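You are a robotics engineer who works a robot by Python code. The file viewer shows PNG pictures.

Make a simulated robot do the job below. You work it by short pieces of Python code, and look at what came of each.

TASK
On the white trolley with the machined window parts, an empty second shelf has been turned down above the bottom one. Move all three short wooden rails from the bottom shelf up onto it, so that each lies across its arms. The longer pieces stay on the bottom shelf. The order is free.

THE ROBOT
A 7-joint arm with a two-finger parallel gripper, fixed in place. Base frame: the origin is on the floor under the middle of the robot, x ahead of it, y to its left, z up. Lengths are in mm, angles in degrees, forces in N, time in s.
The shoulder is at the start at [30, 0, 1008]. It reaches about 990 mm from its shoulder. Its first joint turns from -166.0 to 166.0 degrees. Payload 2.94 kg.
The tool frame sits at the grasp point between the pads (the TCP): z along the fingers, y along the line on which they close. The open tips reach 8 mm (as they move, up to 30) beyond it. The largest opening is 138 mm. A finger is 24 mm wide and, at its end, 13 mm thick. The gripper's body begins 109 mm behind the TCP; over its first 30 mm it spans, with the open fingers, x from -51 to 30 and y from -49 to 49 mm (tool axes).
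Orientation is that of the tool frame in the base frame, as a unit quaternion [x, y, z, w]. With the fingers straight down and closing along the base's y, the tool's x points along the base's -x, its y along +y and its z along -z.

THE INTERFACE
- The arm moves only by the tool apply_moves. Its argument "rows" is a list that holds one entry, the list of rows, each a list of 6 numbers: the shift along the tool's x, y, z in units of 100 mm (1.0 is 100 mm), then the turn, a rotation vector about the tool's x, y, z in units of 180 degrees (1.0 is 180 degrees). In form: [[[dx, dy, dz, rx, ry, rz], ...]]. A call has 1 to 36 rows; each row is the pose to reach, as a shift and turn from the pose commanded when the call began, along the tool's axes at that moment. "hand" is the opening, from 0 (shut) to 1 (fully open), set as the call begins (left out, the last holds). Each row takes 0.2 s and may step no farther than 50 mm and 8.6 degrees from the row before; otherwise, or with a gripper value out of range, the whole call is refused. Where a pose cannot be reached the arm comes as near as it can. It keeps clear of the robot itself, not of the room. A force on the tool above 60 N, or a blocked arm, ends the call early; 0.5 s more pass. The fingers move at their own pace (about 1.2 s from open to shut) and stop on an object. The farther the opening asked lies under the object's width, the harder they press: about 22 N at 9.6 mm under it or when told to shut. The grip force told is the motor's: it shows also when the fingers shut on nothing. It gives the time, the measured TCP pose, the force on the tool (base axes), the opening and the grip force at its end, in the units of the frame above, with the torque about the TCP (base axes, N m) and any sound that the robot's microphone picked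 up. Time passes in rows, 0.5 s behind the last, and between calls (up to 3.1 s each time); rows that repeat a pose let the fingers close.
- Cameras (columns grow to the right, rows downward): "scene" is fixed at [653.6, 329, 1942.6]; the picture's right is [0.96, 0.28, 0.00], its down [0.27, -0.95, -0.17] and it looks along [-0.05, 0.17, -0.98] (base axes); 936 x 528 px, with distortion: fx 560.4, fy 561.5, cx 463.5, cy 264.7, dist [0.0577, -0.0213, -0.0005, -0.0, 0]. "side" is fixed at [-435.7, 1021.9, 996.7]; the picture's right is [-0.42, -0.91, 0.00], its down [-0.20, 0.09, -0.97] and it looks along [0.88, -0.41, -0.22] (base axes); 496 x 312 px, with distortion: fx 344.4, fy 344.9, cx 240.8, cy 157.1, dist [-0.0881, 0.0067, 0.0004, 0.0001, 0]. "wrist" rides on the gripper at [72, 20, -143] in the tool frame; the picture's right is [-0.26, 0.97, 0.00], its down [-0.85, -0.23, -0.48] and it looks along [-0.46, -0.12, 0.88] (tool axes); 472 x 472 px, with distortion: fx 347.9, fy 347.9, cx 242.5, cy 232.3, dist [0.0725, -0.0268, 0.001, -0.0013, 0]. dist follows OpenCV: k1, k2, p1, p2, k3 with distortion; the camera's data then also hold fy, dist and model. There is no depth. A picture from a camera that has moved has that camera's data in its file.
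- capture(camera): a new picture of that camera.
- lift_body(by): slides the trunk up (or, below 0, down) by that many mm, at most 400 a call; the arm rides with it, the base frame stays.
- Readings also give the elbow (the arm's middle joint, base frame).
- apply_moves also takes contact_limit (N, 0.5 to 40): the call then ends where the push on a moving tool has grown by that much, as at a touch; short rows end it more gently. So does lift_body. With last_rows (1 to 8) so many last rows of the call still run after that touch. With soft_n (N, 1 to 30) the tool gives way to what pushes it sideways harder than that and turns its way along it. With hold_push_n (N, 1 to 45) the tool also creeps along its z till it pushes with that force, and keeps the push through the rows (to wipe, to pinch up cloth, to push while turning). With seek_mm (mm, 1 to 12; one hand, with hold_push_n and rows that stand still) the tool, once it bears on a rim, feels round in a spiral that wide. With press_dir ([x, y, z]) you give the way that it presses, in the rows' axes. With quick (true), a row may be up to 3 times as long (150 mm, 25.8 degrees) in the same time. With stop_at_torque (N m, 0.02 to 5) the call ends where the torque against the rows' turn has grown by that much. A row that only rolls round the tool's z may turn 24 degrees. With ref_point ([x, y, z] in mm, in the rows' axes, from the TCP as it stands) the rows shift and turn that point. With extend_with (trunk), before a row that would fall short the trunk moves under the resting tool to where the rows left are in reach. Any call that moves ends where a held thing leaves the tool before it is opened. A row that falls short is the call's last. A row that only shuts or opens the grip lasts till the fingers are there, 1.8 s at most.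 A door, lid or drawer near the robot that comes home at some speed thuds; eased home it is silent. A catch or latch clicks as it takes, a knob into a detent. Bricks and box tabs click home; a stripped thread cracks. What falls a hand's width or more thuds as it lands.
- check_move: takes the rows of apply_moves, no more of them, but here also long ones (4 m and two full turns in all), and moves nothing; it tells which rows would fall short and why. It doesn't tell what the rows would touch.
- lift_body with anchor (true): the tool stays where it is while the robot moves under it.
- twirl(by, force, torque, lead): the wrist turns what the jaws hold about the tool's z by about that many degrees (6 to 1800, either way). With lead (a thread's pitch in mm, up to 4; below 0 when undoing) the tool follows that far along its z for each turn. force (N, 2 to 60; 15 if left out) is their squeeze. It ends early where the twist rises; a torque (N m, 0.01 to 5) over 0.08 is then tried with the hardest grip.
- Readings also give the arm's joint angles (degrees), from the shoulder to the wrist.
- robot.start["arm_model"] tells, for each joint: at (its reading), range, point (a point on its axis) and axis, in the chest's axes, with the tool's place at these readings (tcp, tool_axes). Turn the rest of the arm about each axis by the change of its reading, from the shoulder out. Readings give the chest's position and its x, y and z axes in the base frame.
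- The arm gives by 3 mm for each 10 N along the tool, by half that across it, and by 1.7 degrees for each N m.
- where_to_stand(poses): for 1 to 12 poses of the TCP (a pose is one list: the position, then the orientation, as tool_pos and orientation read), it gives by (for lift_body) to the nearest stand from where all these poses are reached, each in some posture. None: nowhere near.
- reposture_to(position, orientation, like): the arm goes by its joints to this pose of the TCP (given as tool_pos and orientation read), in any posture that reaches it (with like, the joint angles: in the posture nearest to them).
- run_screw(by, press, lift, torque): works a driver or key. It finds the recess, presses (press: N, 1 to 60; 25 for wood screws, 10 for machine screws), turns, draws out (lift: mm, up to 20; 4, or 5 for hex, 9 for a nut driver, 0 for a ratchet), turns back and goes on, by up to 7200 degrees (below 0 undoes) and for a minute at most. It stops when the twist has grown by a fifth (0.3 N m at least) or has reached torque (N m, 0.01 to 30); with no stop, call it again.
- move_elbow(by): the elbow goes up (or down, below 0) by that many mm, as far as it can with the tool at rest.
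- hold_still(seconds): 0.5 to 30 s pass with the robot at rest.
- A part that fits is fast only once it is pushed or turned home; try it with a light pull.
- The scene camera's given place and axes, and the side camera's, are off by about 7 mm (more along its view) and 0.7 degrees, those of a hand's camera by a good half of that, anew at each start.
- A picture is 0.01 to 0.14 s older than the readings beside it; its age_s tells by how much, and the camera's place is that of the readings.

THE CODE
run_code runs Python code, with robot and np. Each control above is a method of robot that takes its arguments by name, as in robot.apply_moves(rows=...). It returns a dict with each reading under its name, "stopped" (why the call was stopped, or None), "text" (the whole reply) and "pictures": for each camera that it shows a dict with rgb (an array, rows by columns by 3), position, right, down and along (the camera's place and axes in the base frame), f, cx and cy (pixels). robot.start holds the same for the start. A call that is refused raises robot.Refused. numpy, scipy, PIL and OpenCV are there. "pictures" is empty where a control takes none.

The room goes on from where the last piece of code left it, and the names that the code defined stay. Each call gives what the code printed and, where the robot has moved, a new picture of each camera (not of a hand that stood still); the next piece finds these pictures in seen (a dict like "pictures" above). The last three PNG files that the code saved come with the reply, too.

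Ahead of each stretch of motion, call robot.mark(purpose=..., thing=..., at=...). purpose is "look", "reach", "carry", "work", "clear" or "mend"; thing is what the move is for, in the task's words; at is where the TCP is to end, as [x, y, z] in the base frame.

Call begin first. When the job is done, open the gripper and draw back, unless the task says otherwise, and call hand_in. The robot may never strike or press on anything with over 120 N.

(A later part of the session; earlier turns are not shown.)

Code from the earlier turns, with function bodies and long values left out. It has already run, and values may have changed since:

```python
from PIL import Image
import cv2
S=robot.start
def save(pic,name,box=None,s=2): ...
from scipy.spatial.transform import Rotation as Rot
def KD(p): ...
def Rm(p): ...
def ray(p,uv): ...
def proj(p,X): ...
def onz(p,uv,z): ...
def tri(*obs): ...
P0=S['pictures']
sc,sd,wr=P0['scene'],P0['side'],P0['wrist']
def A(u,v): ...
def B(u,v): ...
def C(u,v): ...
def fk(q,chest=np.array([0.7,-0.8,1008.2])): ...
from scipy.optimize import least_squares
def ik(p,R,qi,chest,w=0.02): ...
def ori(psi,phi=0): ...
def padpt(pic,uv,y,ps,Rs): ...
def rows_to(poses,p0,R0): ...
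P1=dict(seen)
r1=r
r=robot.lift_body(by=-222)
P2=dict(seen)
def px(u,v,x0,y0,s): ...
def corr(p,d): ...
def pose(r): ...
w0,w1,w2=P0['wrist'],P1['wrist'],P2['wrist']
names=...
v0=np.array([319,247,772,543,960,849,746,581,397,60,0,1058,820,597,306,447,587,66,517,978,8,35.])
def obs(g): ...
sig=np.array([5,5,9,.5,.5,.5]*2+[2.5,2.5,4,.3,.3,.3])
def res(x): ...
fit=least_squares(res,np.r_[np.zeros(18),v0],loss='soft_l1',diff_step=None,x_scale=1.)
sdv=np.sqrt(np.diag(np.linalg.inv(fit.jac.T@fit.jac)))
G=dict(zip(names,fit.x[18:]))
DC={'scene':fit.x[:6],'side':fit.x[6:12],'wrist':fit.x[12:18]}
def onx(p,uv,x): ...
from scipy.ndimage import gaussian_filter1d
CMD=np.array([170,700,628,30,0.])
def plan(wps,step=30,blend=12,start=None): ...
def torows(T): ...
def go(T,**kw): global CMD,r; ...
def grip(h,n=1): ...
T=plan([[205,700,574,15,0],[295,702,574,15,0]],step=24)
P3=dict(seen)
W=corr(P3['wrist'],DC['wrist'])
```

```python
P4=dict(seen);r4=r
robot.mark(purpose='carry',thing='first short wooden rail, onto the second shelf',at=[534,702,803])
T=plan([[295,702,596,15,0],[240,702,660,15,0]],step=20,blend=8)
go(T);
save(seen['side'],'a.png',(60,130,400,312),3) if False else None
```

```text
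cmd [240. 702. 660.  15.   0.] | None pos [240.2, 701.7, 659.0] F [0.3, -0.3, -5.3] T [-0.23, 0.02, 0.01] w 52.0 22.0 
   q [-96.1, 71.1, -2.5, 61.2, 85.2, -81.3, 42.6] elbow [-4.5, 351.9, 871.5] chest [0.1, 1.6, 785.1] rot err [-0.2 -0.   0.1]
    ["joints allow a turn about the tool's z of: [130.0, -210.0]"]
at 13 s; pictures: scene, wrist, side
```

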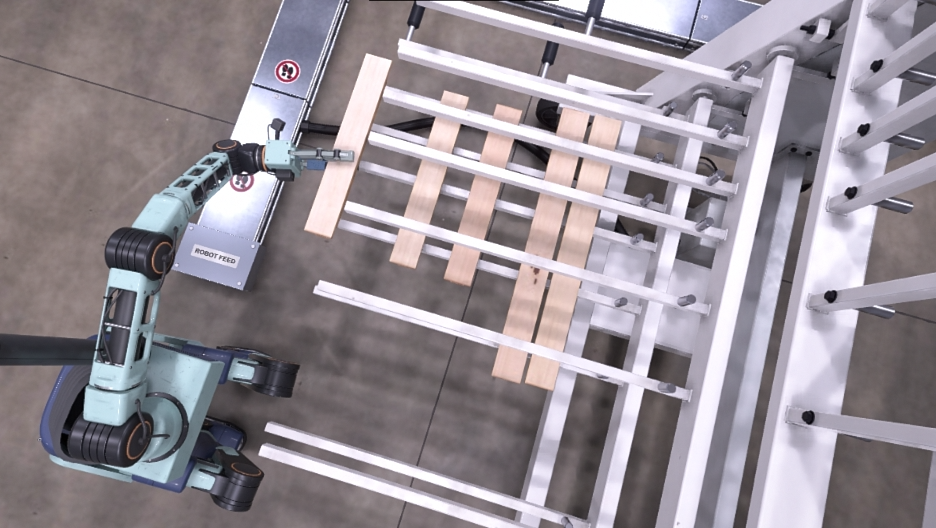

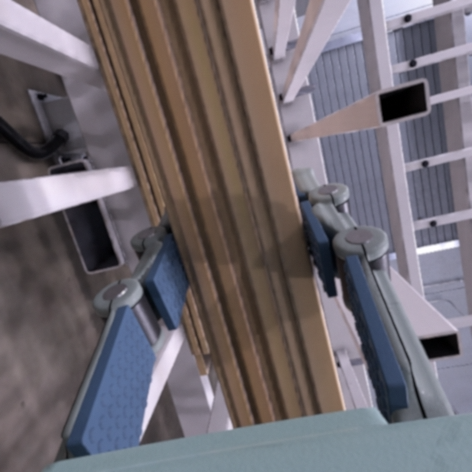

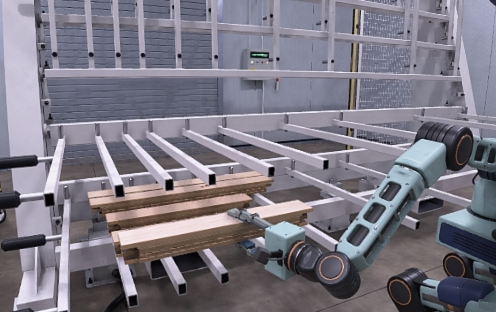

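```python
def railbox(c,R=np.eye(3)):
    return np.array([R@np.array([a*33,b*231.4,26])+c for a,b in [(-1,-1),(1,-1),(1,1),(-1,1)]])
def overlay(cam,polys,name,box,s,pic=None):
    p=corr(pic or seen[cam],DC[cam])
    im=np.array(Image.fromarray(p['rgb']).crop(box).resize(((box[2]-box[0])*s,(box[3]-box[1])*s),Image.BICUBIC))
    for X in polys:
        uv=(proj(p,X)-box[:2]+.5)*s-.5
        for u in uv: cv2.circle(im,tuple(int(round(a)) for a in u),3,(0,255,0),1)
    Image.fromarray(im).save(name)
c=pose(r)[0]+[6,37.3,0]
overlay('scene',[railbox(c)],'a.png',(200,30,480,260),5)
overlay('side',[railbox(c)],'b.png',(80,160,380,312),5)
print(robot.check_move(rows=torows(plan([[240,702,835,15,0],[534,702,826,15,0],[534,702,803,15,0]])))['text'])
```

```text
every row is in reach
at 13 s; pictures: scene, wrist, side, a.png, b.png
```

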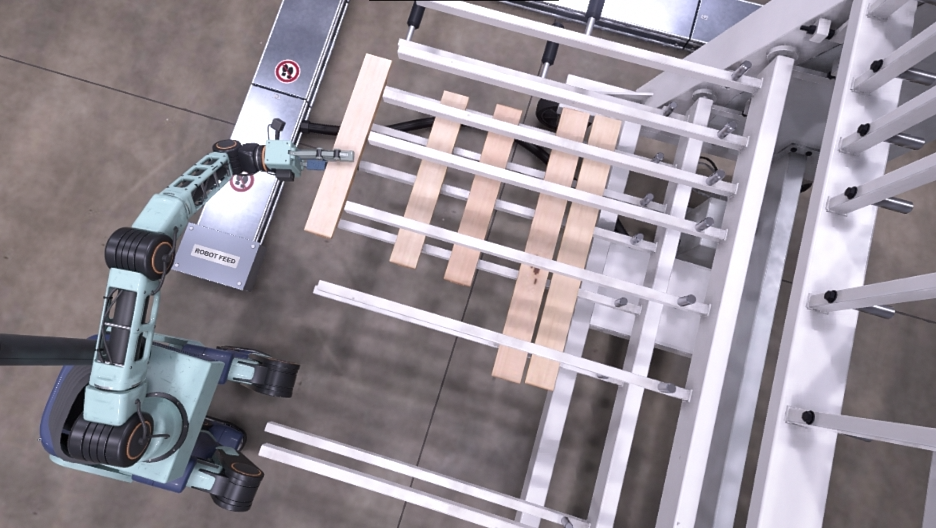

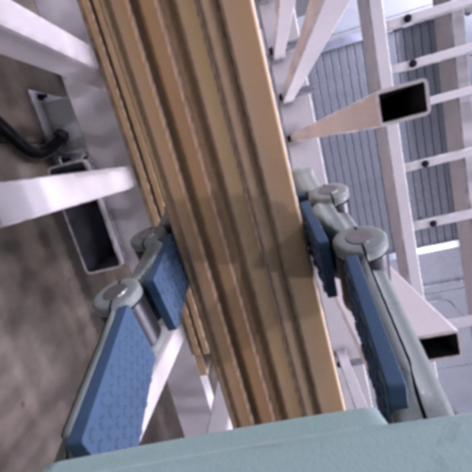

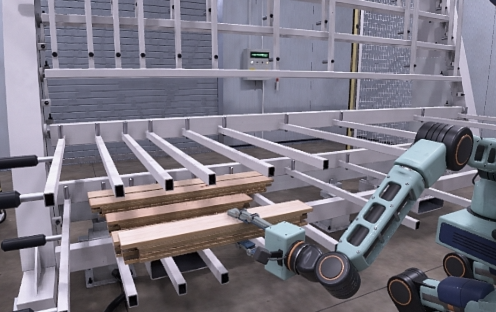

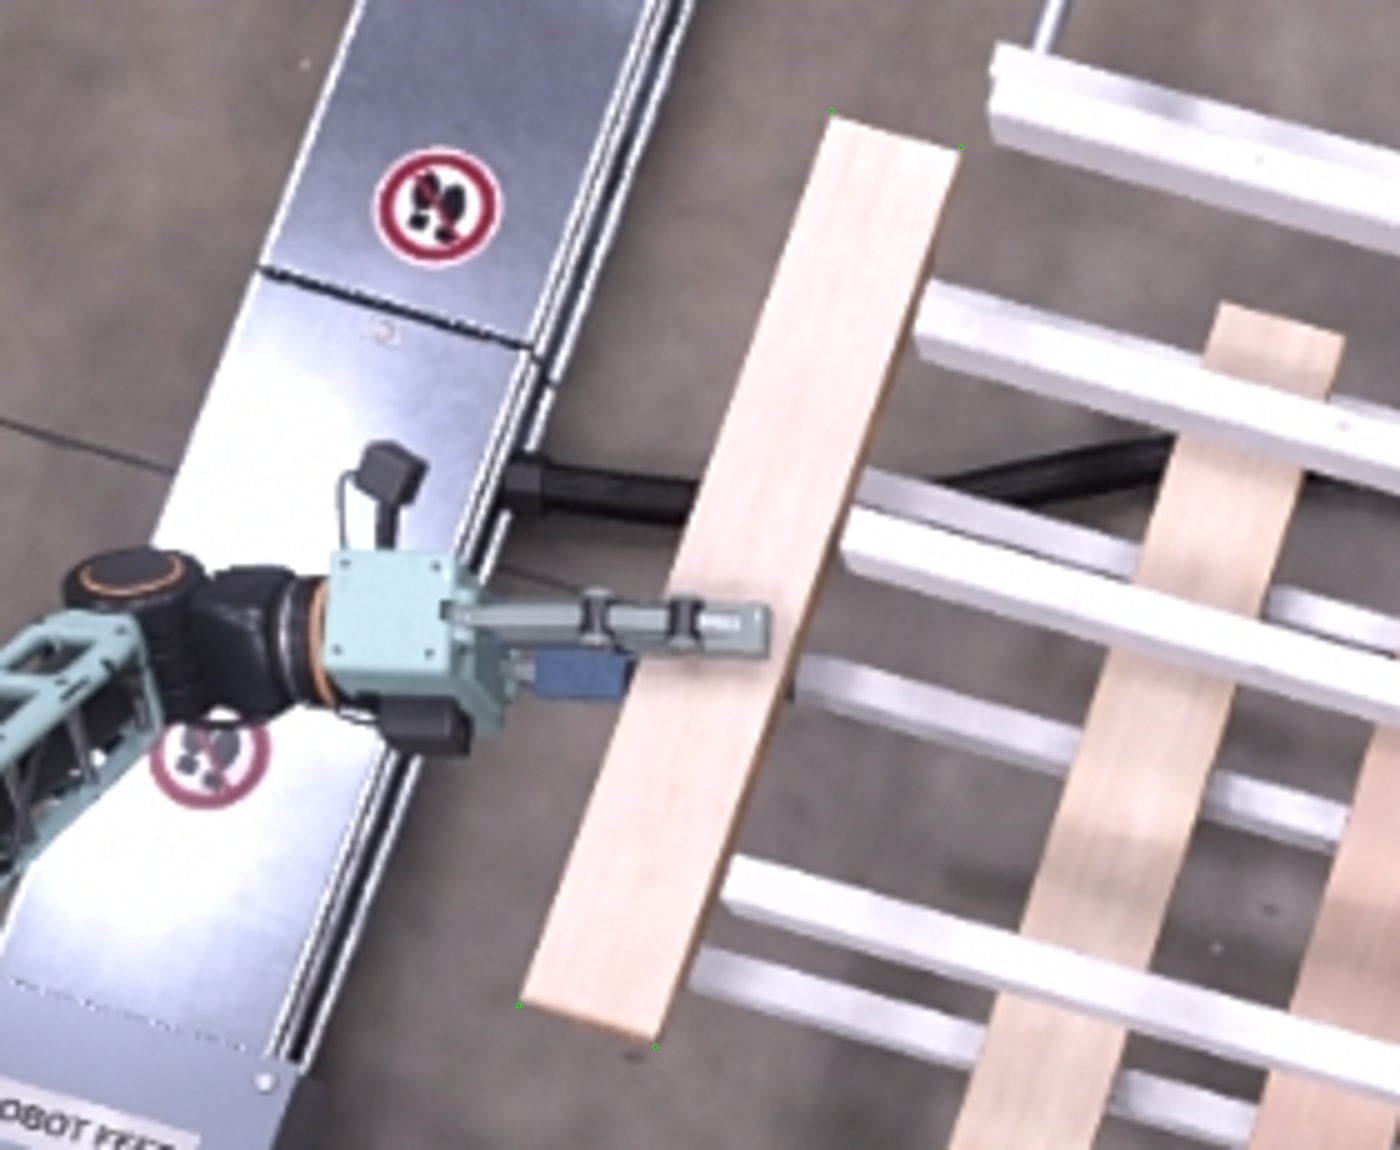

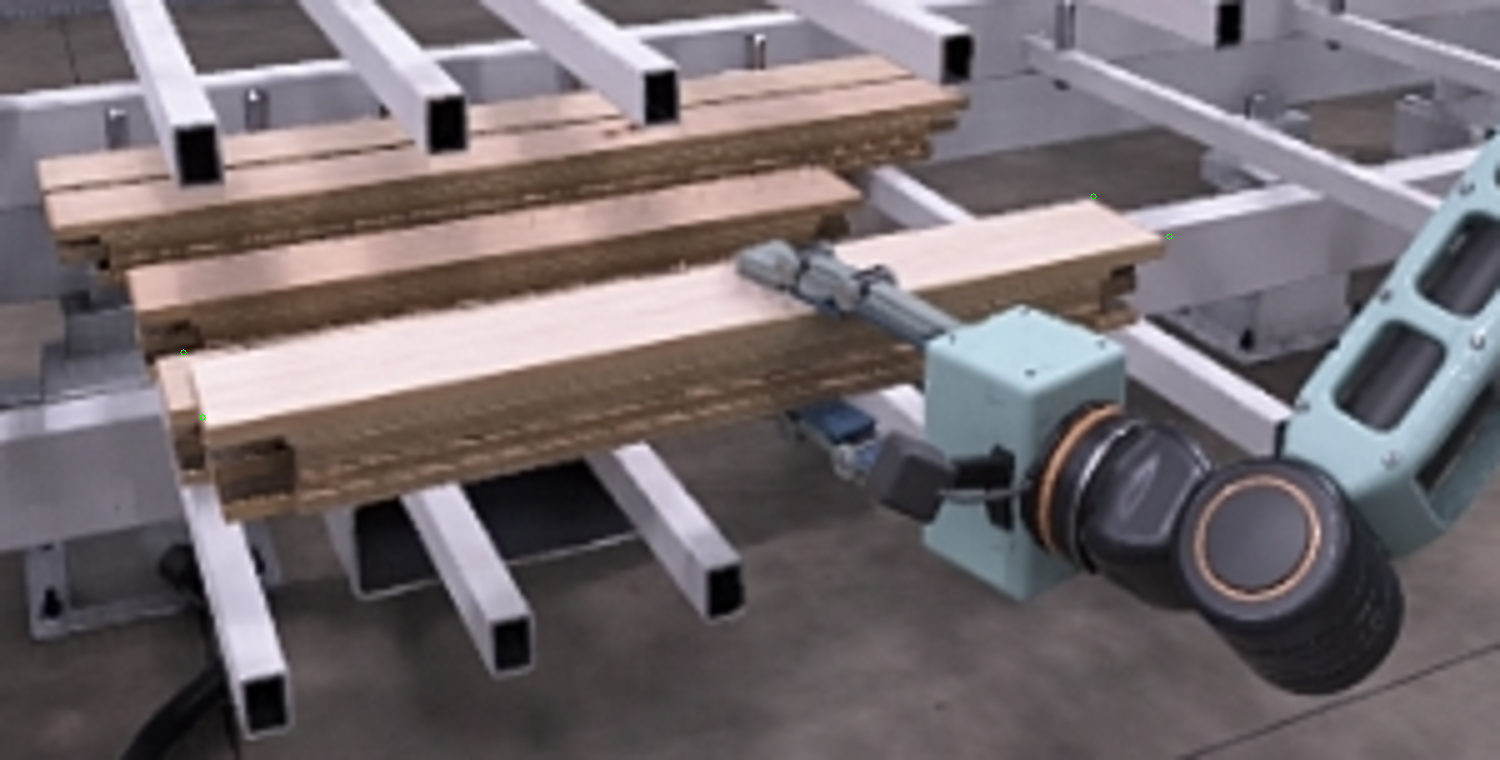

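```python
T=plan([[240,702,834,15,0],[522,702,826,15,0],[524,702,804,15,0]],step=30,blend=10);print(T[-6:],len(T))
go(T);
```

```text
[[445.9 702.  828.2  15.    0. ]
 [475.  702.  827.3  15.    0. ]
 [504.  702.  826.4  15.    0. ]
 [520.2 702.  819.9  15.    0. ]
 [523.4 702.  808.8  15.    0. ]
 [524.  702.  804.   15.    0. ]] 19
cmd [524. 702. 804.  15.   0.] | None pos [524.4, 701.7, 805.8] F [0.2, 0.2, -6.2] T [-0.18, -0.01, -0.01] w 52.0 22.1 
   q [-72.8, 63.9, -7.0, 50.2, 79.2, -55.6, 29.5] elbow [133.6, 319.9, 915.5] chest [0.9, 1.8, 785.9] rot err [ 0.2 -0.  -0. ]
    ["joints allow a turn about the tool's z of: [140.0, -200.0]"]
at 17 s; pictures: scene, wrist, side
```

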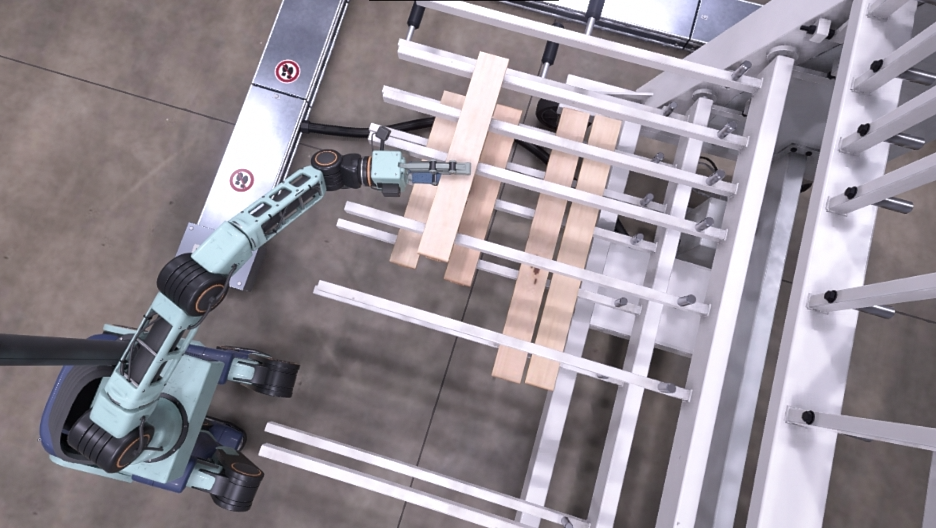

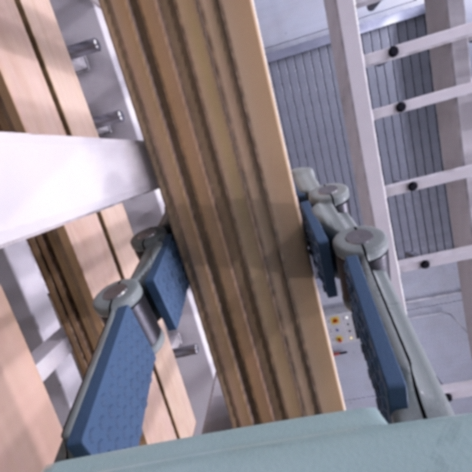

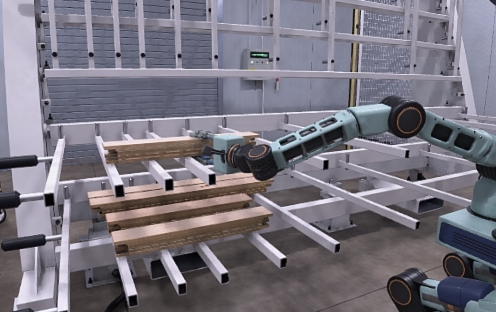

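```python
go(np.array([[524,702,802,15,0],[524,702,800.5,15,0]]));
```

```text
cmd [524.  702.  800.5  15.    0. ] | None pos [525.2, 702.2, 803.1] F [-0.1, -0.6, -1.2] T [-0.29, 0.14, 0.07] w 52.0 21.7 
   q [-72.7, 64.3, -7.0, 49.7, 79.2, -55.7, 29.4] elbow [135.7, 320.6, 912.1] chest [0.8, 1.5, 785.9] rot err [ 0.2 -0.  -0. ]
    ["joints allow a turn about the tool's z of: [140.0, -200.0]"]
at 18 s; pictures: scene, wrist, side
```

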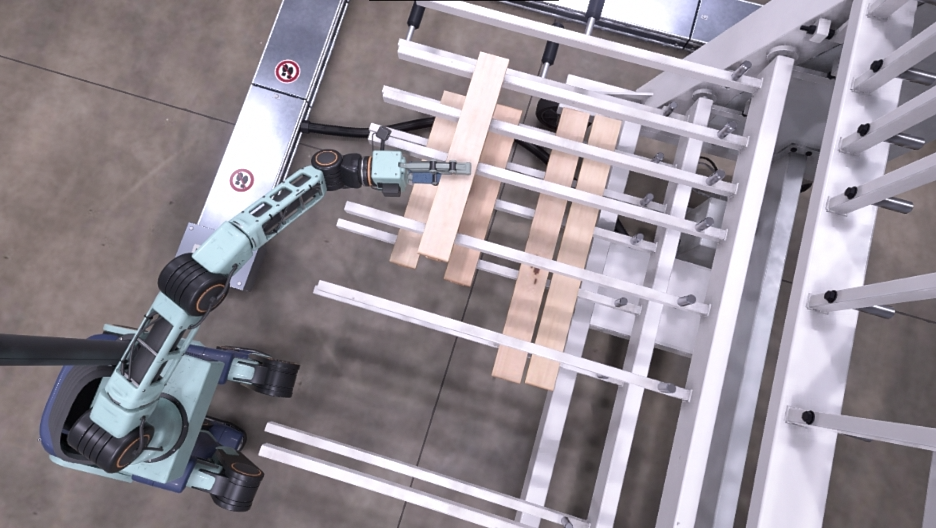

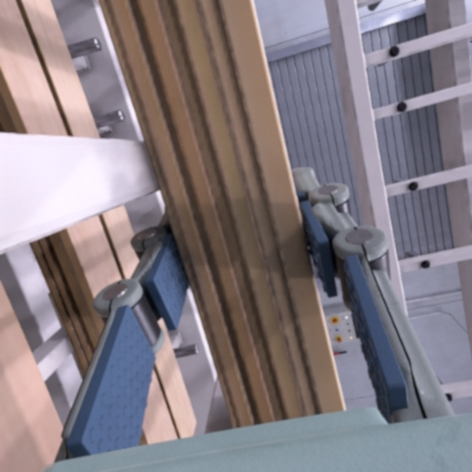

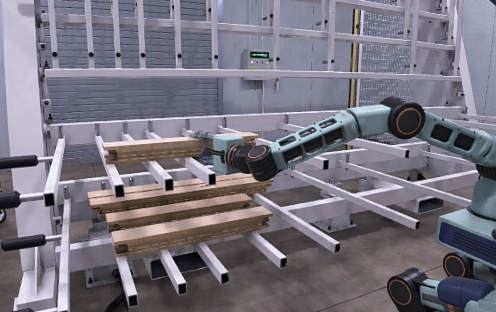

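```python
robot.mark(purpose='clear',thing='first short wooden rail',at=[524,702,801])
grip(0.63)
assert r['gripper_width']>80
robot.mark(purpose='reach',thing='second short wooden rail on the bottom shelf',at=[435,702,575])
T=plan([[460,698,802,15,0],[400,692,800,15,0],[335,694,575,15,0],[435,702,575,15,0]],step=32,blend=11);print(T)
go(T);
```

```text
cmd [524.  702.  800.5  15.    0. ] | None pos [525.4, 701.8, 801.6] F [0.3, -0.7, 0.2] T [0.01, -0.01, 0.0] w 86.5 0.0 
   q [-72.7, 64.5, -6.9, 49.7, 79.1, -55.8, 29.5] elbow [135.2, 324.3, 913.0] chest [0.7, 1.4, 785.9] rot err [ 0.2 -0.  -0. ]
    ['mean force: [0.01, -0.17, -0.37]', "joints allow a turn about the tool's z of: [140.0, -200.0]"]
[[513.8 701.4 800.7  15.    0. ]
 [490.9 699.9 801.3  15.    0. ]
 [459.2 697.8 801.7  15.    0. ]
 [427.5 694.8 800.9  15.    0. ]
 [400.7 692.3 793.6  15.    0. ]
 [390.  692.3 765.4  15.    0. ]
 [381.2 692.6 734.8  15.    0. ]
 [372.3 692.9 704.2  15.    0. ]
 [363.5 693.1 673.6  15.    0. ]
 [354.6 693.4 643.   15.    0. ]
 [345.8 693.7 612.4  15.    0. ]
 [339.2 694.1 583.4  15.    0. ]
 [359.8 696.  575.   15.    0. ]
 [391.5 698.5 575.   15.    0. ]
 [415.  700.4 575.   15.    0. ]
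 [429.6 701.6 575.   15.    0. ]
 [435.  702.  575.   15.    0. ]]
cmd [435. 702. 575.  15.   0.] | None pos [434.6, 701.8, 574.9] F [-0.2, 0.4, 0.4] T [0.02, -0.03, -0.02] w 86.5 0.0 
   q [-80.2, 86.2, -7.0, 45.0, 77.4, -67.0, 45.5] elbow [94.4, 354.5, 778.1] chest [0.5, 1.1, 787.1] rot err [ 0.2 -0.1 -0.1]
    ["joints allow a turn about the tool's z of: [130.0, -210.0]"]
at 24 s; pictures: scene, wrist, side
```

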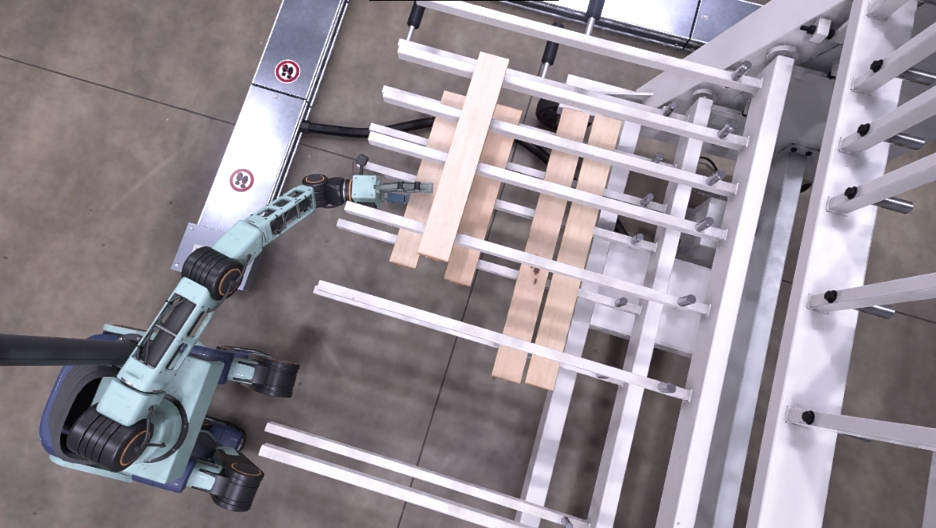

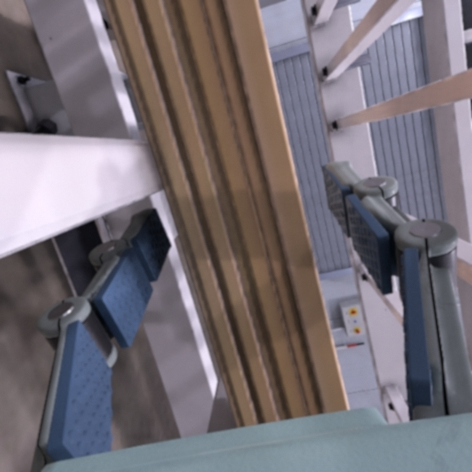

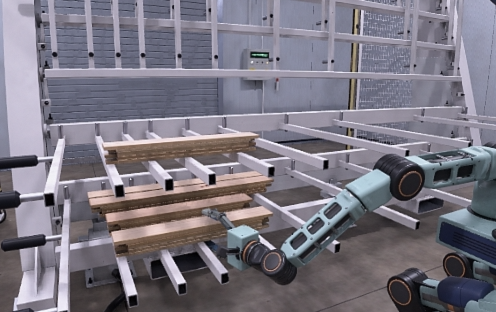

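```python
P5=dict(seen);r5=r
grip(0.0)
assert 49<r['gripper_width']<55
robot.mark(purpose='carry',thing='second short wooden rail, onto the second shelf',at=[442,702,801])
T=plan([[434,702,603,15,0],[240,702,655,15,0],[240,702,834,15,0],[440,702,826,15,0],[442,702,802,15,0]],step=28,blend=10)
T=np.vstack([T,[442,702,800.5,15,0]]);print(len(T))
go(T);
```

```text
cmd [435. 702. 575.  15.   0.] | None pos [434.1, 702.9, 576.1] F [0.1, 0.2, 2.7] T [-0.06, -0.18, 0.09] w 51.9 21.7 
   q [-80.2, 86.2, -7.1, 45.1, 77.3, -67.1, 45.6] elbow [94.4, 354.5, 778.1] chest [0.4, 1.0, 787.1] rot err [ 0.3 -0.4  0.1]
    ['mean force: [0.18, -0.19, 1.11]', "joints allow a turn about the tool's z of: [130.0, -210.0]"]
27
cmd [442.  702.  800.5  15.    0. ] | None pos [442.7, 701.9, 802.2] F [-0.5, -0.4, 0.2] T [-0.23, 0.14, 0.12] w 51.9 21.4 
   q [-79.5, 59.2, -5.7, 60.1, 78.8, -63.3, 33.3] elbow [90.3, 324.1, 940.7] chest [-0.1, -0.5, 786.4] rot err [ 0.3 -0.3  0.2]
    ["joints allow a turn about the tool's z of: [140.0, -200.0]"]
at 31 s; pictures: scene, wrist, side
```

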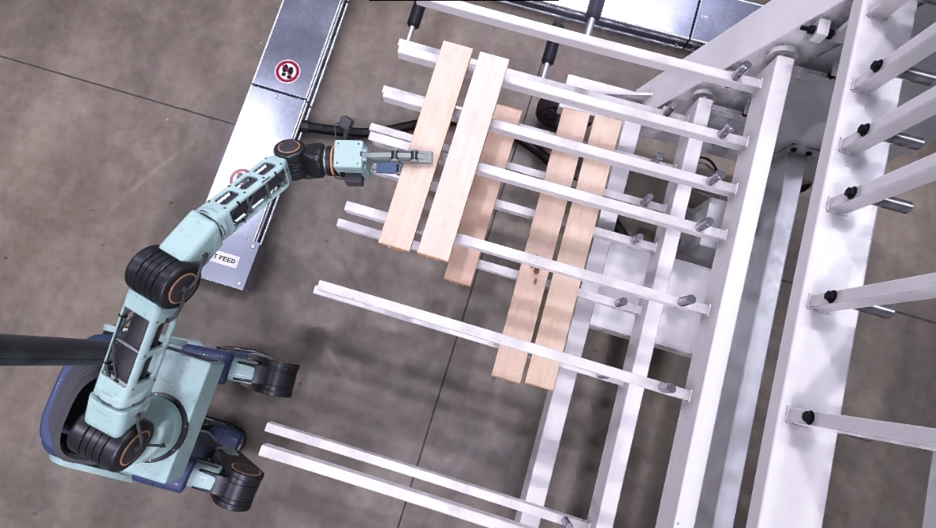

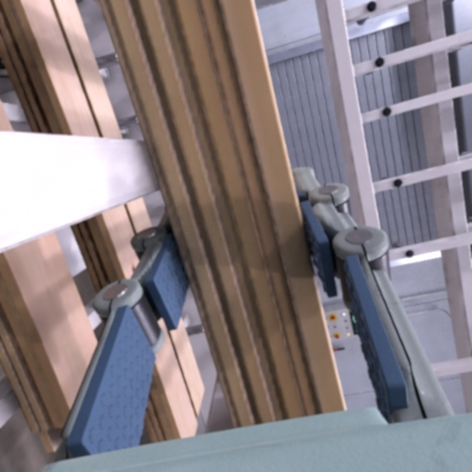

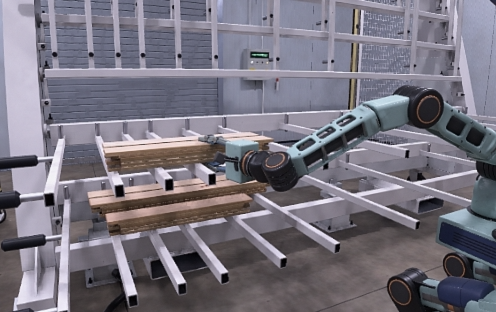

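```python
BOX={}
for i in range(1,7):
    y=G['y%d'%i]
    BOX['U%d'%i]=(np.array([G['xU'],y-10,G['zU']-30]),np.array([1100,y+10,G['zU']]))
    BOX['L%d'%i]=(np.array([G['xL'],y-10,G['zL']-30]),np.array([1100,y+10,G['zL']+1]))
BOX['R1']=(np.array([497,508,776]),np.array([564,971,829]));BOX['R2']=(np.array([415,508,776]),np.array([482,971,829]))
def grid(a,b,n=7): return np.array(np.meshgrid(*[np.linspace(a[k],b[k],n) for k in range(3)])).reshape(3,-1).T
def cyl(a,b,r0,r1=None,n=14):
    r1=r0 if r1 is None else r1
    d=(b-a)/np.linalg.norm(b-a);u=np.cross(d,[.3,.5,.81]);u/=np.linalg.norm(u);v=np.cross(d,u)
    th=np.linspace(0,2*np.pi,28,endpoint=False);ring=np.outer(np.cos(th),u)+np.outer(np.sin(th),v)
    return np.vstack([a+(b-a)*t+ring*(r0+(r1-r0)*t) for t in np.linspace(0,1,n)]+[a+ring*r0/2,b+ring*r1/2])
def clear(q,ch,w=87):
    p,R,pts,ax=fk(q,ch);tip=20 if w>70 else 28
    parts={'body':grid([-30,-49,-168],[30,49,-109])@R.T+p,'box':grid([-51,-22,-152],[-30,22,-109])@R.T+p,'cam':grid([55,2,-175],[96,38,-135])@R.T+p,
     'flo':grid([-12,-w/2-18,-109],[12,-w/2,tip])@R.T+p,'fup':grid([-12,w/2,-109],[12,w/2+18,tip])@R.T+p,
     'wr':cyl(p-168*R[:,2],p-245*R[:,2],34),'j6':cyl(pts[5]-43*ax[5],pts[5]+43*ax[5],35),
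     'fore':cyl(pts[5]-30*ax[4],pts[4]-50*ax[4],44,54,30),'elb':cyl(pts[3]-56*ax[3],pts[3]+56*ax[3],50)}
    out={}
    for n,X in parts.items():
        ds={k:np.linalg.norm(np.maximum(np.maximum(lo-X,X-hi),0),axis=1).min() for k,(lo,hi) in BOX.items()}
        k=min(ds,key=ds.get);out[n]=(k,int(round(ds[k])))
    return out
ch=np.array(r['chest position'])
print('model check',fk(np.array(r['joint angles']),ch)[0],r['tool_pos'],clear(np.array(r5['joint angles']),ch))
for psi,phi in [(15,0),(17,0),(17,4),(20,4),(20,6),(20,8),(22,8),(22,10),(25,8),(25,10),(25,12),(30,12)]:
    for j3 in (-9,):
        q,e=ik(np.array([571,698,579.]),ori(psi,phi),np.array([-68,88,j3,35,70,-48,45.]),ch)
        print(psi,phi,q,round(e,1),clear(q,ch))
        T=plan([[360,692,802,15,0],[400,690,600,psi,phi],[500,694,585,psi,phi],[571,698,579,psi,phi]])
        print('     ',robot.check_move(rows=torows(T))['text'][:200])
```

```text
model check [441.9 701.3 803.4] [442.7, 701.9, 802.2] {'body': ('L3', 26), 'box': ('L4', 29), 'cam': ('L3', 27), 'flo': ('L3', 10), 'fup': ('L3', 70), 'wr': ('L4', 35), 'j6': ('L4', 34), 'fore': ('L4', 51), 'elb': ('U5', 152)}
15 0 [-66.4 101.3  -3.6  11.1  76.4 -53.7  28.1] 3.6 {'body': ('L3', 34), 'box': ('L4', 23), 'cam': ('L3', 33), 'flo': ('L3', 17), 'fup': ('L3', 76), 'wr': ('L4', 23), 'j6': ('L4', 0), 'fore': ('L4', 2), 'elb': ('U5', 96)}
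      would fall short: row 18 (row 18: the arm is stretched; short by 6.0 mm and 0.0 degrees; no clear posture reaches the last pose from here; it does with the tool turned by [-5.0, 20.0, 21.0] degrees ab
17 0 [-66.8  96.9  -6.4  20.6  74.2 -52.9  35.1] 0.0 {'body': ('L3', 35), 'box': ('L4', 22), 'cam': ('L3', 32), 'flo': ('L3', 14), 'fup': ('L3', 75), 'wr': ('L4', 19), 'j6': ('L4', 0), 'fore': ('L4', 4), 'elb': ('U5', 82)}
      every row is in reach
17 4 [-66.8  92.1  -5.4  27.4  75.5 -51.2  36.4] 0.0 {'body': ('L3', 35), 'box': ('L4', 26), 'cam': ('L3', 42), 'flo': ('L3', 14), 'fup': ('L3', 73), 'wr': ('L4', 29), 'j6': ('L4', 12), 'fore': ('L4', 24), 'elb': ('U5', 75)}
      every row is in reach
20 4 [-67.4  88.1  -8.4  36.2  71.3 -48.9  44.6] 0.0 {'body': ('L4', 28), 'box': ('L4', 21), 'cam': ('L3', 42), 'flo': ('L3', 13), 'fup': ('L3', 73), 'wr': ('L4', 21), 'j6': ('L4', 3), 'fore': ('L4', 28), 'elb': ('U5', 74)}
      every row is in reach
20 6 [-67.1  86.7  -7.5  37.7  72.1 -47.7  44.1] 0.0 {'body': ('L4', 28), 'box': ('L4', 25), 'cam': ('L3', 48), 'flo': ('L3', 13), 'fup': ('L3', 73), 'wr': ('L4', 28), 'j6': ('L4', 9), 'fore': ('L4', 37), 'elb': ('U5', 73)}
      every row is in reach
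20 8 [-66.8  85.3  -6.6  38.9  73.1 -46.5  43.4] 0.0 {'body': ('L4', 28), 'box': ('L4', 29), 'cam': ('L3', 53), 'flo': ('L3', 13), 'fup': ('L3', 72), 'wr': ('L4', 35), 'j6': ('L4', 17), 'fore': ('U5', 40), 'elb': ('U5', 72)}
      every row is in reach
22 8 [-67.   83.7  -8.1  42.8  69.8 -44.9  48.1] 0.0 {'body': ('L4', 23), 'box': ('L4', 27), 'cam': ('L3', 54), 'flo': ('L3', 13), 'fup': ('L3', 72), 'wr': ('L4', 31), 'j6': ('L4', 11), 'fore': ('U5', 38), 'elb': ('U5', 74)}
      every row is in reach
22 10 [-66.6  82.5  -7.1  43.7  70.8 -43.7  47.2] 0.0 {'body': ('L4', 24), 'box': ('L4', 30), 'cam': ('L3', 59), 'flo': ('L3', 13), 'fup': ('L3', 71), 'wr': ('L4', 38), 'j6': ('L4', 19), 'fore': ('U4', 35), 'elb': ('U5', 74)}
      every row is in reach
25 8 [-67.   81.7  -9.6  47.5  64.1 -42.9  55. ] 0.0 {'body': ('L4', 15), 'box': ('L4', 24), 'cam': ('L3', 54), 'flo': ('L3', 12), 'fup': ('L3', 72), 'wr': ('L4', 27), 'j6': ('L4', 10), 'fore': ('U5', 33), 'elb': ('U5', 76)}
      every row is in reach
25 10 [-66.5  80.6  -8.7  48.3  65.  -41.5  54.2] 0.0 {'body': ('L4', 16), 'box': ('L4', 28), 'cam': ('L3', 60), 'flo': ('L3', 12), 'fup': ('L3', 71), 'wr': ('L4', 33), 'j6': ('L4', 18), 'fore': ('U5', 31), 'elb': ('U5', 77)}
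      every row is in reach
25 12 [-66.1  79.5  -7.8  48.9  66.1 -40.1  53.2] 0.0 {'body': ('L4', 19), 'box': ('L4', 31), 'cam': ('L3', 65), 'flo': ('L3', 12), 'fup': ('L3', 71), 'wr': ('L4', 39), 'j6': ('L4', 26), 'fore': ('U5', 28), 'elb': ('U5', 78)}
      every row is in reach
30 12 [-64.7  77.1  -7.7  54.8  53.6 -38.3  64.3] 0.0 {'body': ('L4', 10), 'box': ('L4', 26), 'cam': ('L3', 68), 'flo': ('L3', 11), 'fup': ('L3', 71), 'wr': ('L4', 32), 'j6': ('L4', 32), 'fore': ('U5', 15), 'elb': ('U5', 83)}
      every row is in reach
at 31 s; pictures: scene, wrist, side
```

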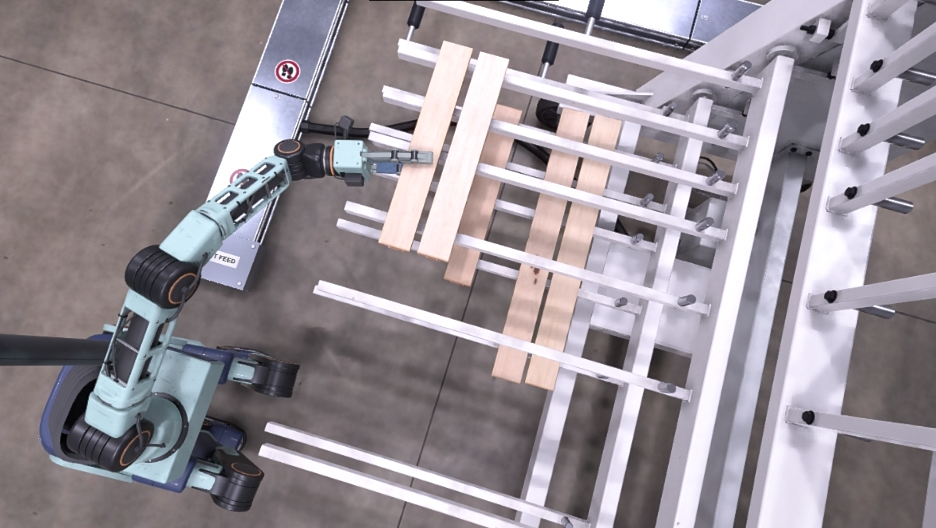

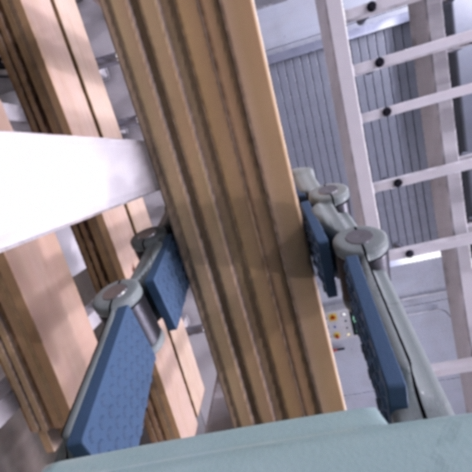

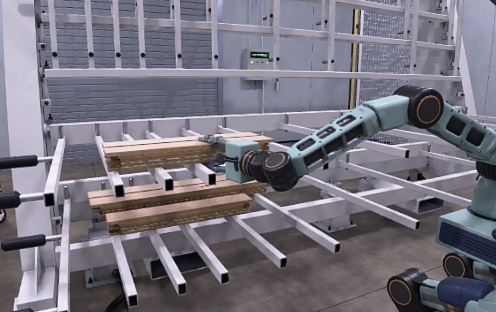

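```python
BOX['R3']=(np.array([547.6,508,549.5]),np.array([614,971,602]))
Tin=plan([[368,694,802,15,0],[368,694,640,17,6],[470,697,590,18,7],[573,701,580,18,7]],step=30,blend=11)
q=np.array(r['joint angles'])
for t in Tin:
    q,e=ik(t[:3],ori(t[3],t[4]),q,ch);c=clear(q,ch);print(t,round(e,1),q[2:4],{k:v for k,v in c.items() if v[1]<30})
print(robot.check_move(rows=torows(Tin))['text'])
del BOX['R3']
Tout=plan([[570,701,603,18,6],[400,702,622,16,2],[240,702,655,16,0],[240,702,834,16,0],[358,702,826,16,0],[360,702,802,16,0]],step=28,blend=10,start=Tin[-1])
Tout[:,3]=18
for t in Tout:
    q,e=ik(t[:3],ori(t[3],t[4]),q,ch);c=clear(q,ch,52);print(t,round(e,1),q[2:4],{k:v for k,v in c.items() if v[1]<30})
```

```text
[432.6 701.  800.7  15.    0. ] 0.0 [-5.4 60.9] {'body': ('U3', 28), 'flo': ('U3', 12), 'fup': ('R2', 15)}
[411.4 698.7 801.1  15.    0. ] 0.0 [-5.1 63.3] {'flo': ('U3', 14), 'fup': ('R2', 16)}
[382.5 695.6 801.2  15.    0. ] 0.0 [-4.6 66.1] {'flo': ('U3', 17), 'fup': ('R2', 19)}
[368.4 694.  786.3  15.2   0.6] 0.0 [-4.2 67.6] {'flo': ('U3', 19), 'fup': ('R2', 24)}
[368.  694.  757.5  15.5   1.6] 0.0 [-4.  68.1] {'fup': ('R2', 23)}
[368.  694.  728.3  15.9   2.7] 0.0 [-3.8 68.2] {'fup': ('U3', 19)}
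[368.  694.  699.1  16.3   3.8] 0.0 [-3.6 67.9] {'fup': ('U3', 18)}
[368.  694.  669.9  16.6   4.9] 0.0 [-3.3 67.3] {'fup': ('U3', 24)}
[371.6 694.1 642.9  17.    5.9] 0.0 [-3.3 66.3] {}
[393.9 694.8 627.3  17.3   6.3] 0.0 [-3.8 64.4] {'flo': ('L3', 23)}
[420.4 695.5 614.3  17.5   6.5] 0.0 [-4.5 61.8] {'flo': ('L3', 17)}
[447.  696.3 601.3  17.8   6.8] 0.0 [-5.2 58.5] {'flo': ('L3', 16)}
[474.1 697.2 590.6  18.    7. ] 0.0 [-5.7 54.5] {'flo': ('L3', 15)}
[503.3 698.3 586.8  18.    7. ] 0.0 [-6.  49.6] {'flo': ('L3', 14), 'j6': ('L4', 26)}
[532.7 699.4 583.9  18.    7. ] 0.0 [-6.  43.4] {'flo': ('R3', 11), 'fup': ('R3', 22), 'j6': ('L4', 24)}
[554.5 700.3 581.8  18.    7. ] 0.0 [-5.7 37.4] {'flo': ('R3', 11), 'fup': ('R3', 20), 'j6': ('L4', 24)}
[568.  700.8 580.5  18.    7. ] 0.0 [-5.2 32.7] {'flo': ('R3', 10), 'fup': ('R3', 19), 'j6': ('L4', 24)}
[573. 701. 580.  18.   7.] 0.0 [-5.  30.7] {'flo': ('R3', 10), 'fup': ('R3', 18), 'j6': ('L4', 24)}
every row is in reach
[571.6 701.  588.4  18.    6.6] 0.0 [-5.3 32.7] {'flo': ('L3', 8), 'j6': ('L4', 29)}
[563.  701.  602.   18.    5.9] 0.0 [-6.  37.3] {'flo': ('L3', 11)}
[537.1 701.2 606.7  18.    5.2] 0.0 [-6.6 43.8] {'flo': ('L3', 14)}
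[509.5 701.4 609.8  18.    4.6] 0.0 [-6.8 48.8] {'flo': ('L3', 17)}
[482.  701.5 612.8  18.    3.9] 0.0 [-6.7 52.8] {'flo': ('L3', 20)}
[454.4 701.7 615.9  18.    3.3] 0.0 [-6.5 56.1] {'flo': ('L3', 23)}
[426.9 701.8 619.   18.    2.6] 0.0 [-6.1 58.7] {'flo': ('L3', 26)}
[399.3 702.  622.5  18.    2. ] 0.0 [-5.6 60.7] {'flo': ('L3', 29)}
[372.  702.  627.8  18.    1.7] 0.0 [-5.  62.6] {}
[344.8 702.  633.4  18.    1.3] 0.0 [-4.3 64. ] {}
[317.5 702.  639.   18.    1. ] 0.0 [-3.6 65. ] {}
[290.2 702.  644.6  18.    0.6] 0.0 [-2.8 65.6] {}
[263.  702.  650.3  18.    0.3] 0.0 [-2.  65.7] {}
[242.1 702.  661.1  18.    0. ] 0.0 [-1.5 66. ] {}
[240.  702.  687.3  18.    0. ] 0.0 [-1.3 67.5] {}
[240.  702.  715.1  18.    0. ] 0.0 [-1.2 68.8] {}
[240. 702. 743.  18.   0.] 0.0 [-1.1 69.6] {}
[240.  702.  770.9  18.    0. ] 0.0 [-1.  70.1] {}
[240.  702.  798.8  18.    0. ] 0.0 [-0.9 70.1] {}
[241.3 702.  825.2  18.    0. ] 0.0 [-0.7 69.8] {}
[260.5 702.  832.5  18.    0. ] 0.0 [-1.2 70. ] {}
[288.3 702.  830.7  18.    0. ] 0.0 [-1.9 70.2] {'flo': ('U3', 13)}
[316.1 702.  828.8  18.    0. ] 0.0 [-2.6 70.1] {'flo': ('U3', 12)}
[343.6 702.  826.6  18.    0. ] 0.0 [-3.3 69.5] {'flo': ('U3', 10)}
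[357.1 702.  818.   18.    0. ] 0.0 [-3.7 69.3] {'flo': ('U3', 7)}
[359.5 702.  806.7  18.    0. ] 0.0 [-3.9 69.3] {'flo': ('U3', 7), 'fup': ('R2', 25)}
[360. 702. 802.  18.   0.] 0.0 [-3.9 69.3] {'flo': ('U3', 7), 'fup': ('R2', 25)}
at 31 s; pictures: scene, wrist, side
```

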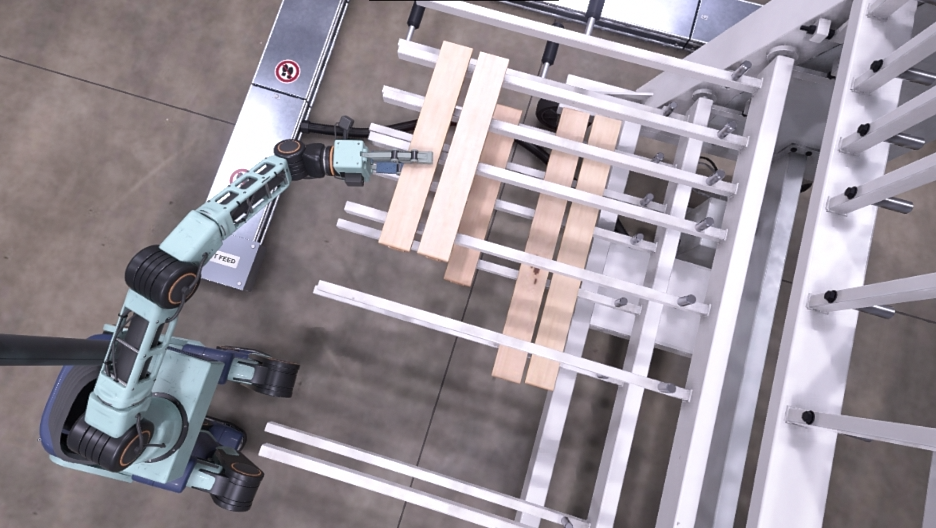

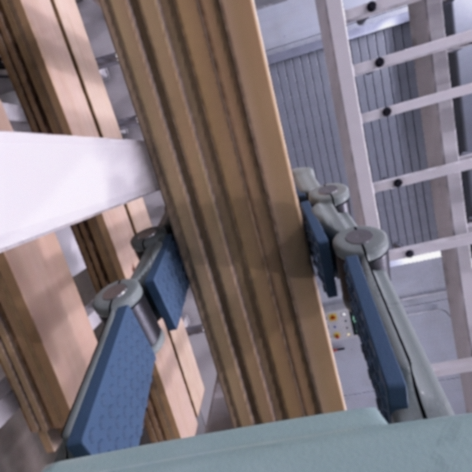

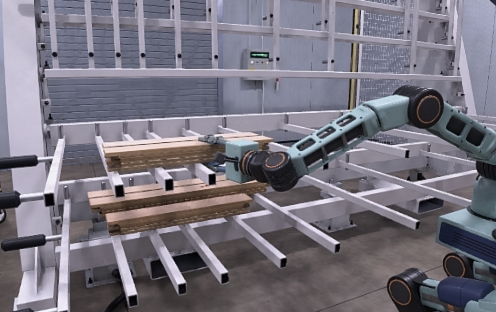

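```python
robot.mark(purpose='clear',thing='second short wooden rail',at=[442,702,801])
grip(0.63)
assert r['gripper_width']>80
robot.mark(purpose='reach',thing='third short wooden rail on the bottom shelf',at=[573,701,580])
go(Tin);print(clear(np.array(r['joint angles']),np.array(r['chest position'])))
```

```text
cmd [442.  702.  800.5  15.    0. ] | None pos [442.8, 702.0, 802.4] F [0.2, -0.5, 0.6] T [0.04, 0.02, 0.0] w 86.6 0.1 
   q [-79.5, 59.2, -5.7, 60.1, 78.8, -63.3, 33.3] elbow [90.3, 324.1, 940.7] chest [-0.1, -0.6, 786.3] rot err [ 0.3 -0.3  0.2]
    ['mean force: [0.35, -0.05, -0.65]', "joints allow a turn about the tool's z of: [140.0, -200.0]"]
cmd [573. 701. 580.  18.   7.] | None pos [573.1, 701.2, 578.9] F [0.5, 0.2, -0.9] T [0.04, -0.03, -0.01] w 86.6 0.2 
   q [-66.0, 89.3, -3.0, 30.6, 75.0, -49.2, 35.9] elbow [177.4, 327.6, 755.3] chest [-0.0, -0.1, 785.4] rot err [-0.3 -0.1 -0.3]
    ["joints allow a turn about the tool's z of: [130.0, -210.0]"]
{'body': ('L3', 34), 'box': ('L4', 32), 'cam': ('L3', 50), 'flo': ('L3', 11), 'fup': ('L3', 72), 'wr': ('L4', 38), 'j6': ('L4', 24), 'fore': ('L4', 39), 'elb': ('U5', 71)}
at 36 s; pictures: scene, wrist, side
```

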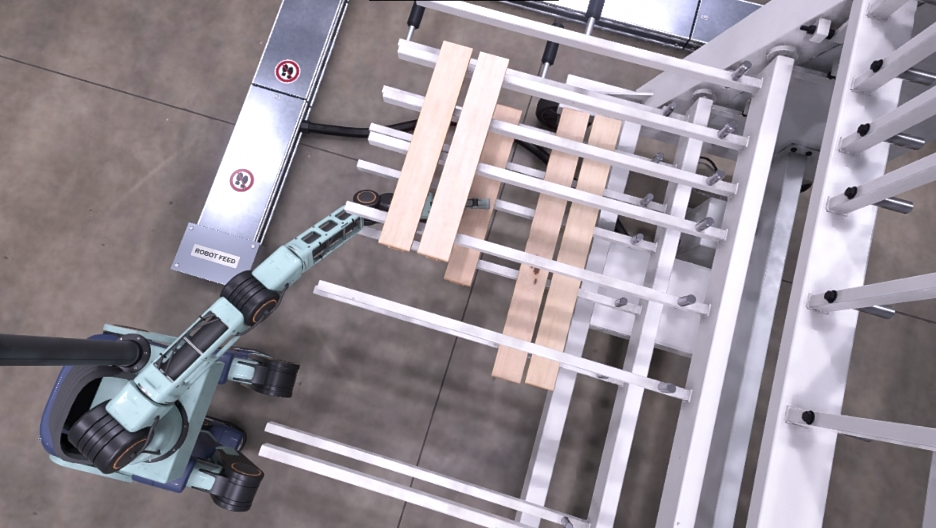

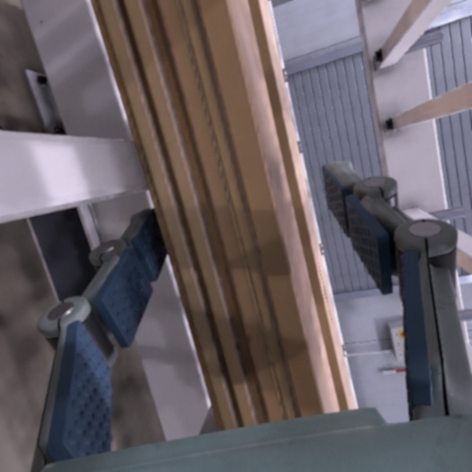

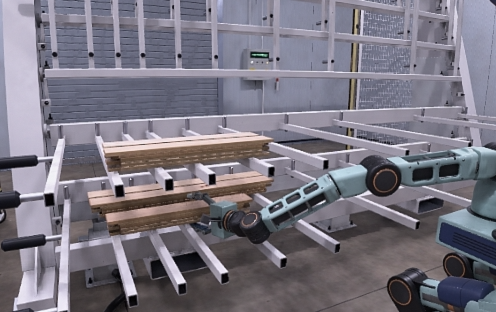

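```python
grip(0.0);
```

```text
cmd [573. 701. 580.  18.   7.] | None pos [573.4, 701.5, 578.6] F [-0.6, 0.1, -0.2] T [0.04, -0.04, 0.01] w 52.3 21.5 
   q [-65.9, 89.2, -3.0, 30.6, 74.9, -49.2, 36.1] elbow [177.8, 327.1, 753.2] chest [0.2, 0.1, 785.4] rot err [-0.4 -0.1 -0.2]
    ['mean force: [0.23, 0.33, -0.06]', "joints allow a turn about the tool's z of: [130.0, -210.0]"]
at 38 s; pictures: scene, wrist, side
```

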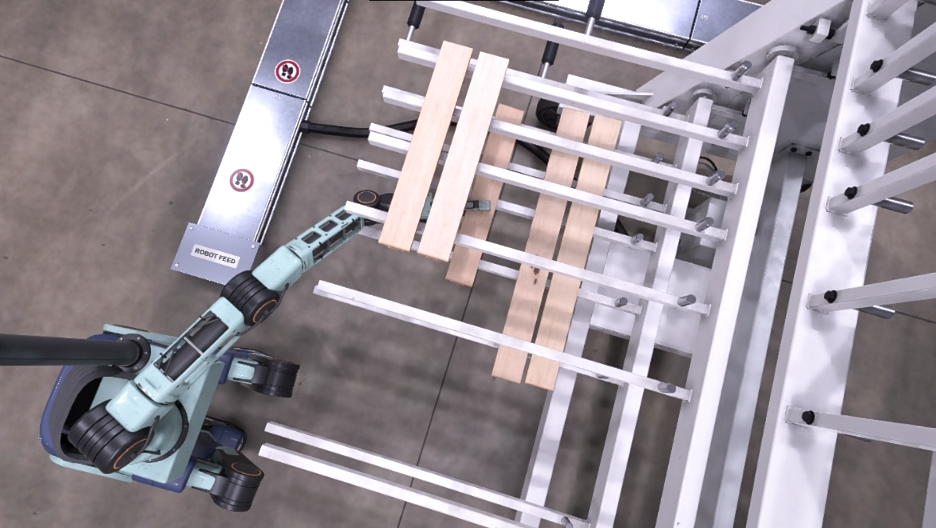

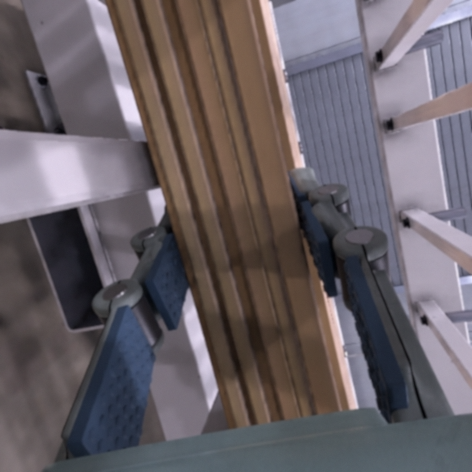

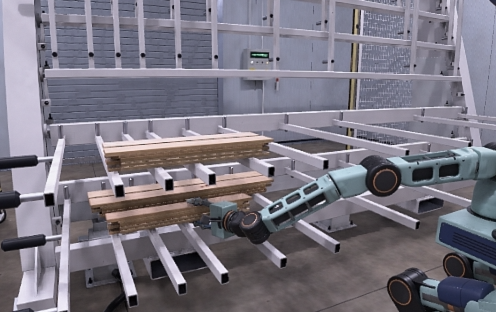

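```python
robot.mark(purpose='carry',thing='third short wooden rail, onto the second shelf',at=[357,701,801])
T=plan([[570,701,604,18,6],[400,701,624,18,2],[250,701,655,18,0],[236,701,690,18,0]],step=28,blend=10)
go(T)
c=pose(r)[0]+[10,38,0]
for cam,name,box in [('scene','a.png',(250,20,530,280)),('side','b.png',(80,120,380,300))]:
    pic=robot.capture(camera=cam)['pictures'][cam]
    overlay(cam,[railbox(c),railbox(np.array([448,739,803])),railbox(np.array([530,739,803]))],name,box,5,pic)
```

```text
cmd [236. 701. 690.  18.   0.] | None pos [236.4, 701.6, 689.0] F [0.0, -0.4, -6.0] T [-0.24, 0.03, -0.02] w 52.3 21.0 
   q [-94.9, 65.2, -0.1, 68.3, 80.9, -80.3, 44.3] elbow [1.7, 338.0, 907.6] chest [-0.9, -0.0, 786.2] rot err [0.1 0.1 0.1]
    ["joints allow a turn about the tool's z of: [130.0, -210.0]"]
at 42 s; pictures: scene, wrist, side, a.png, b.png
```

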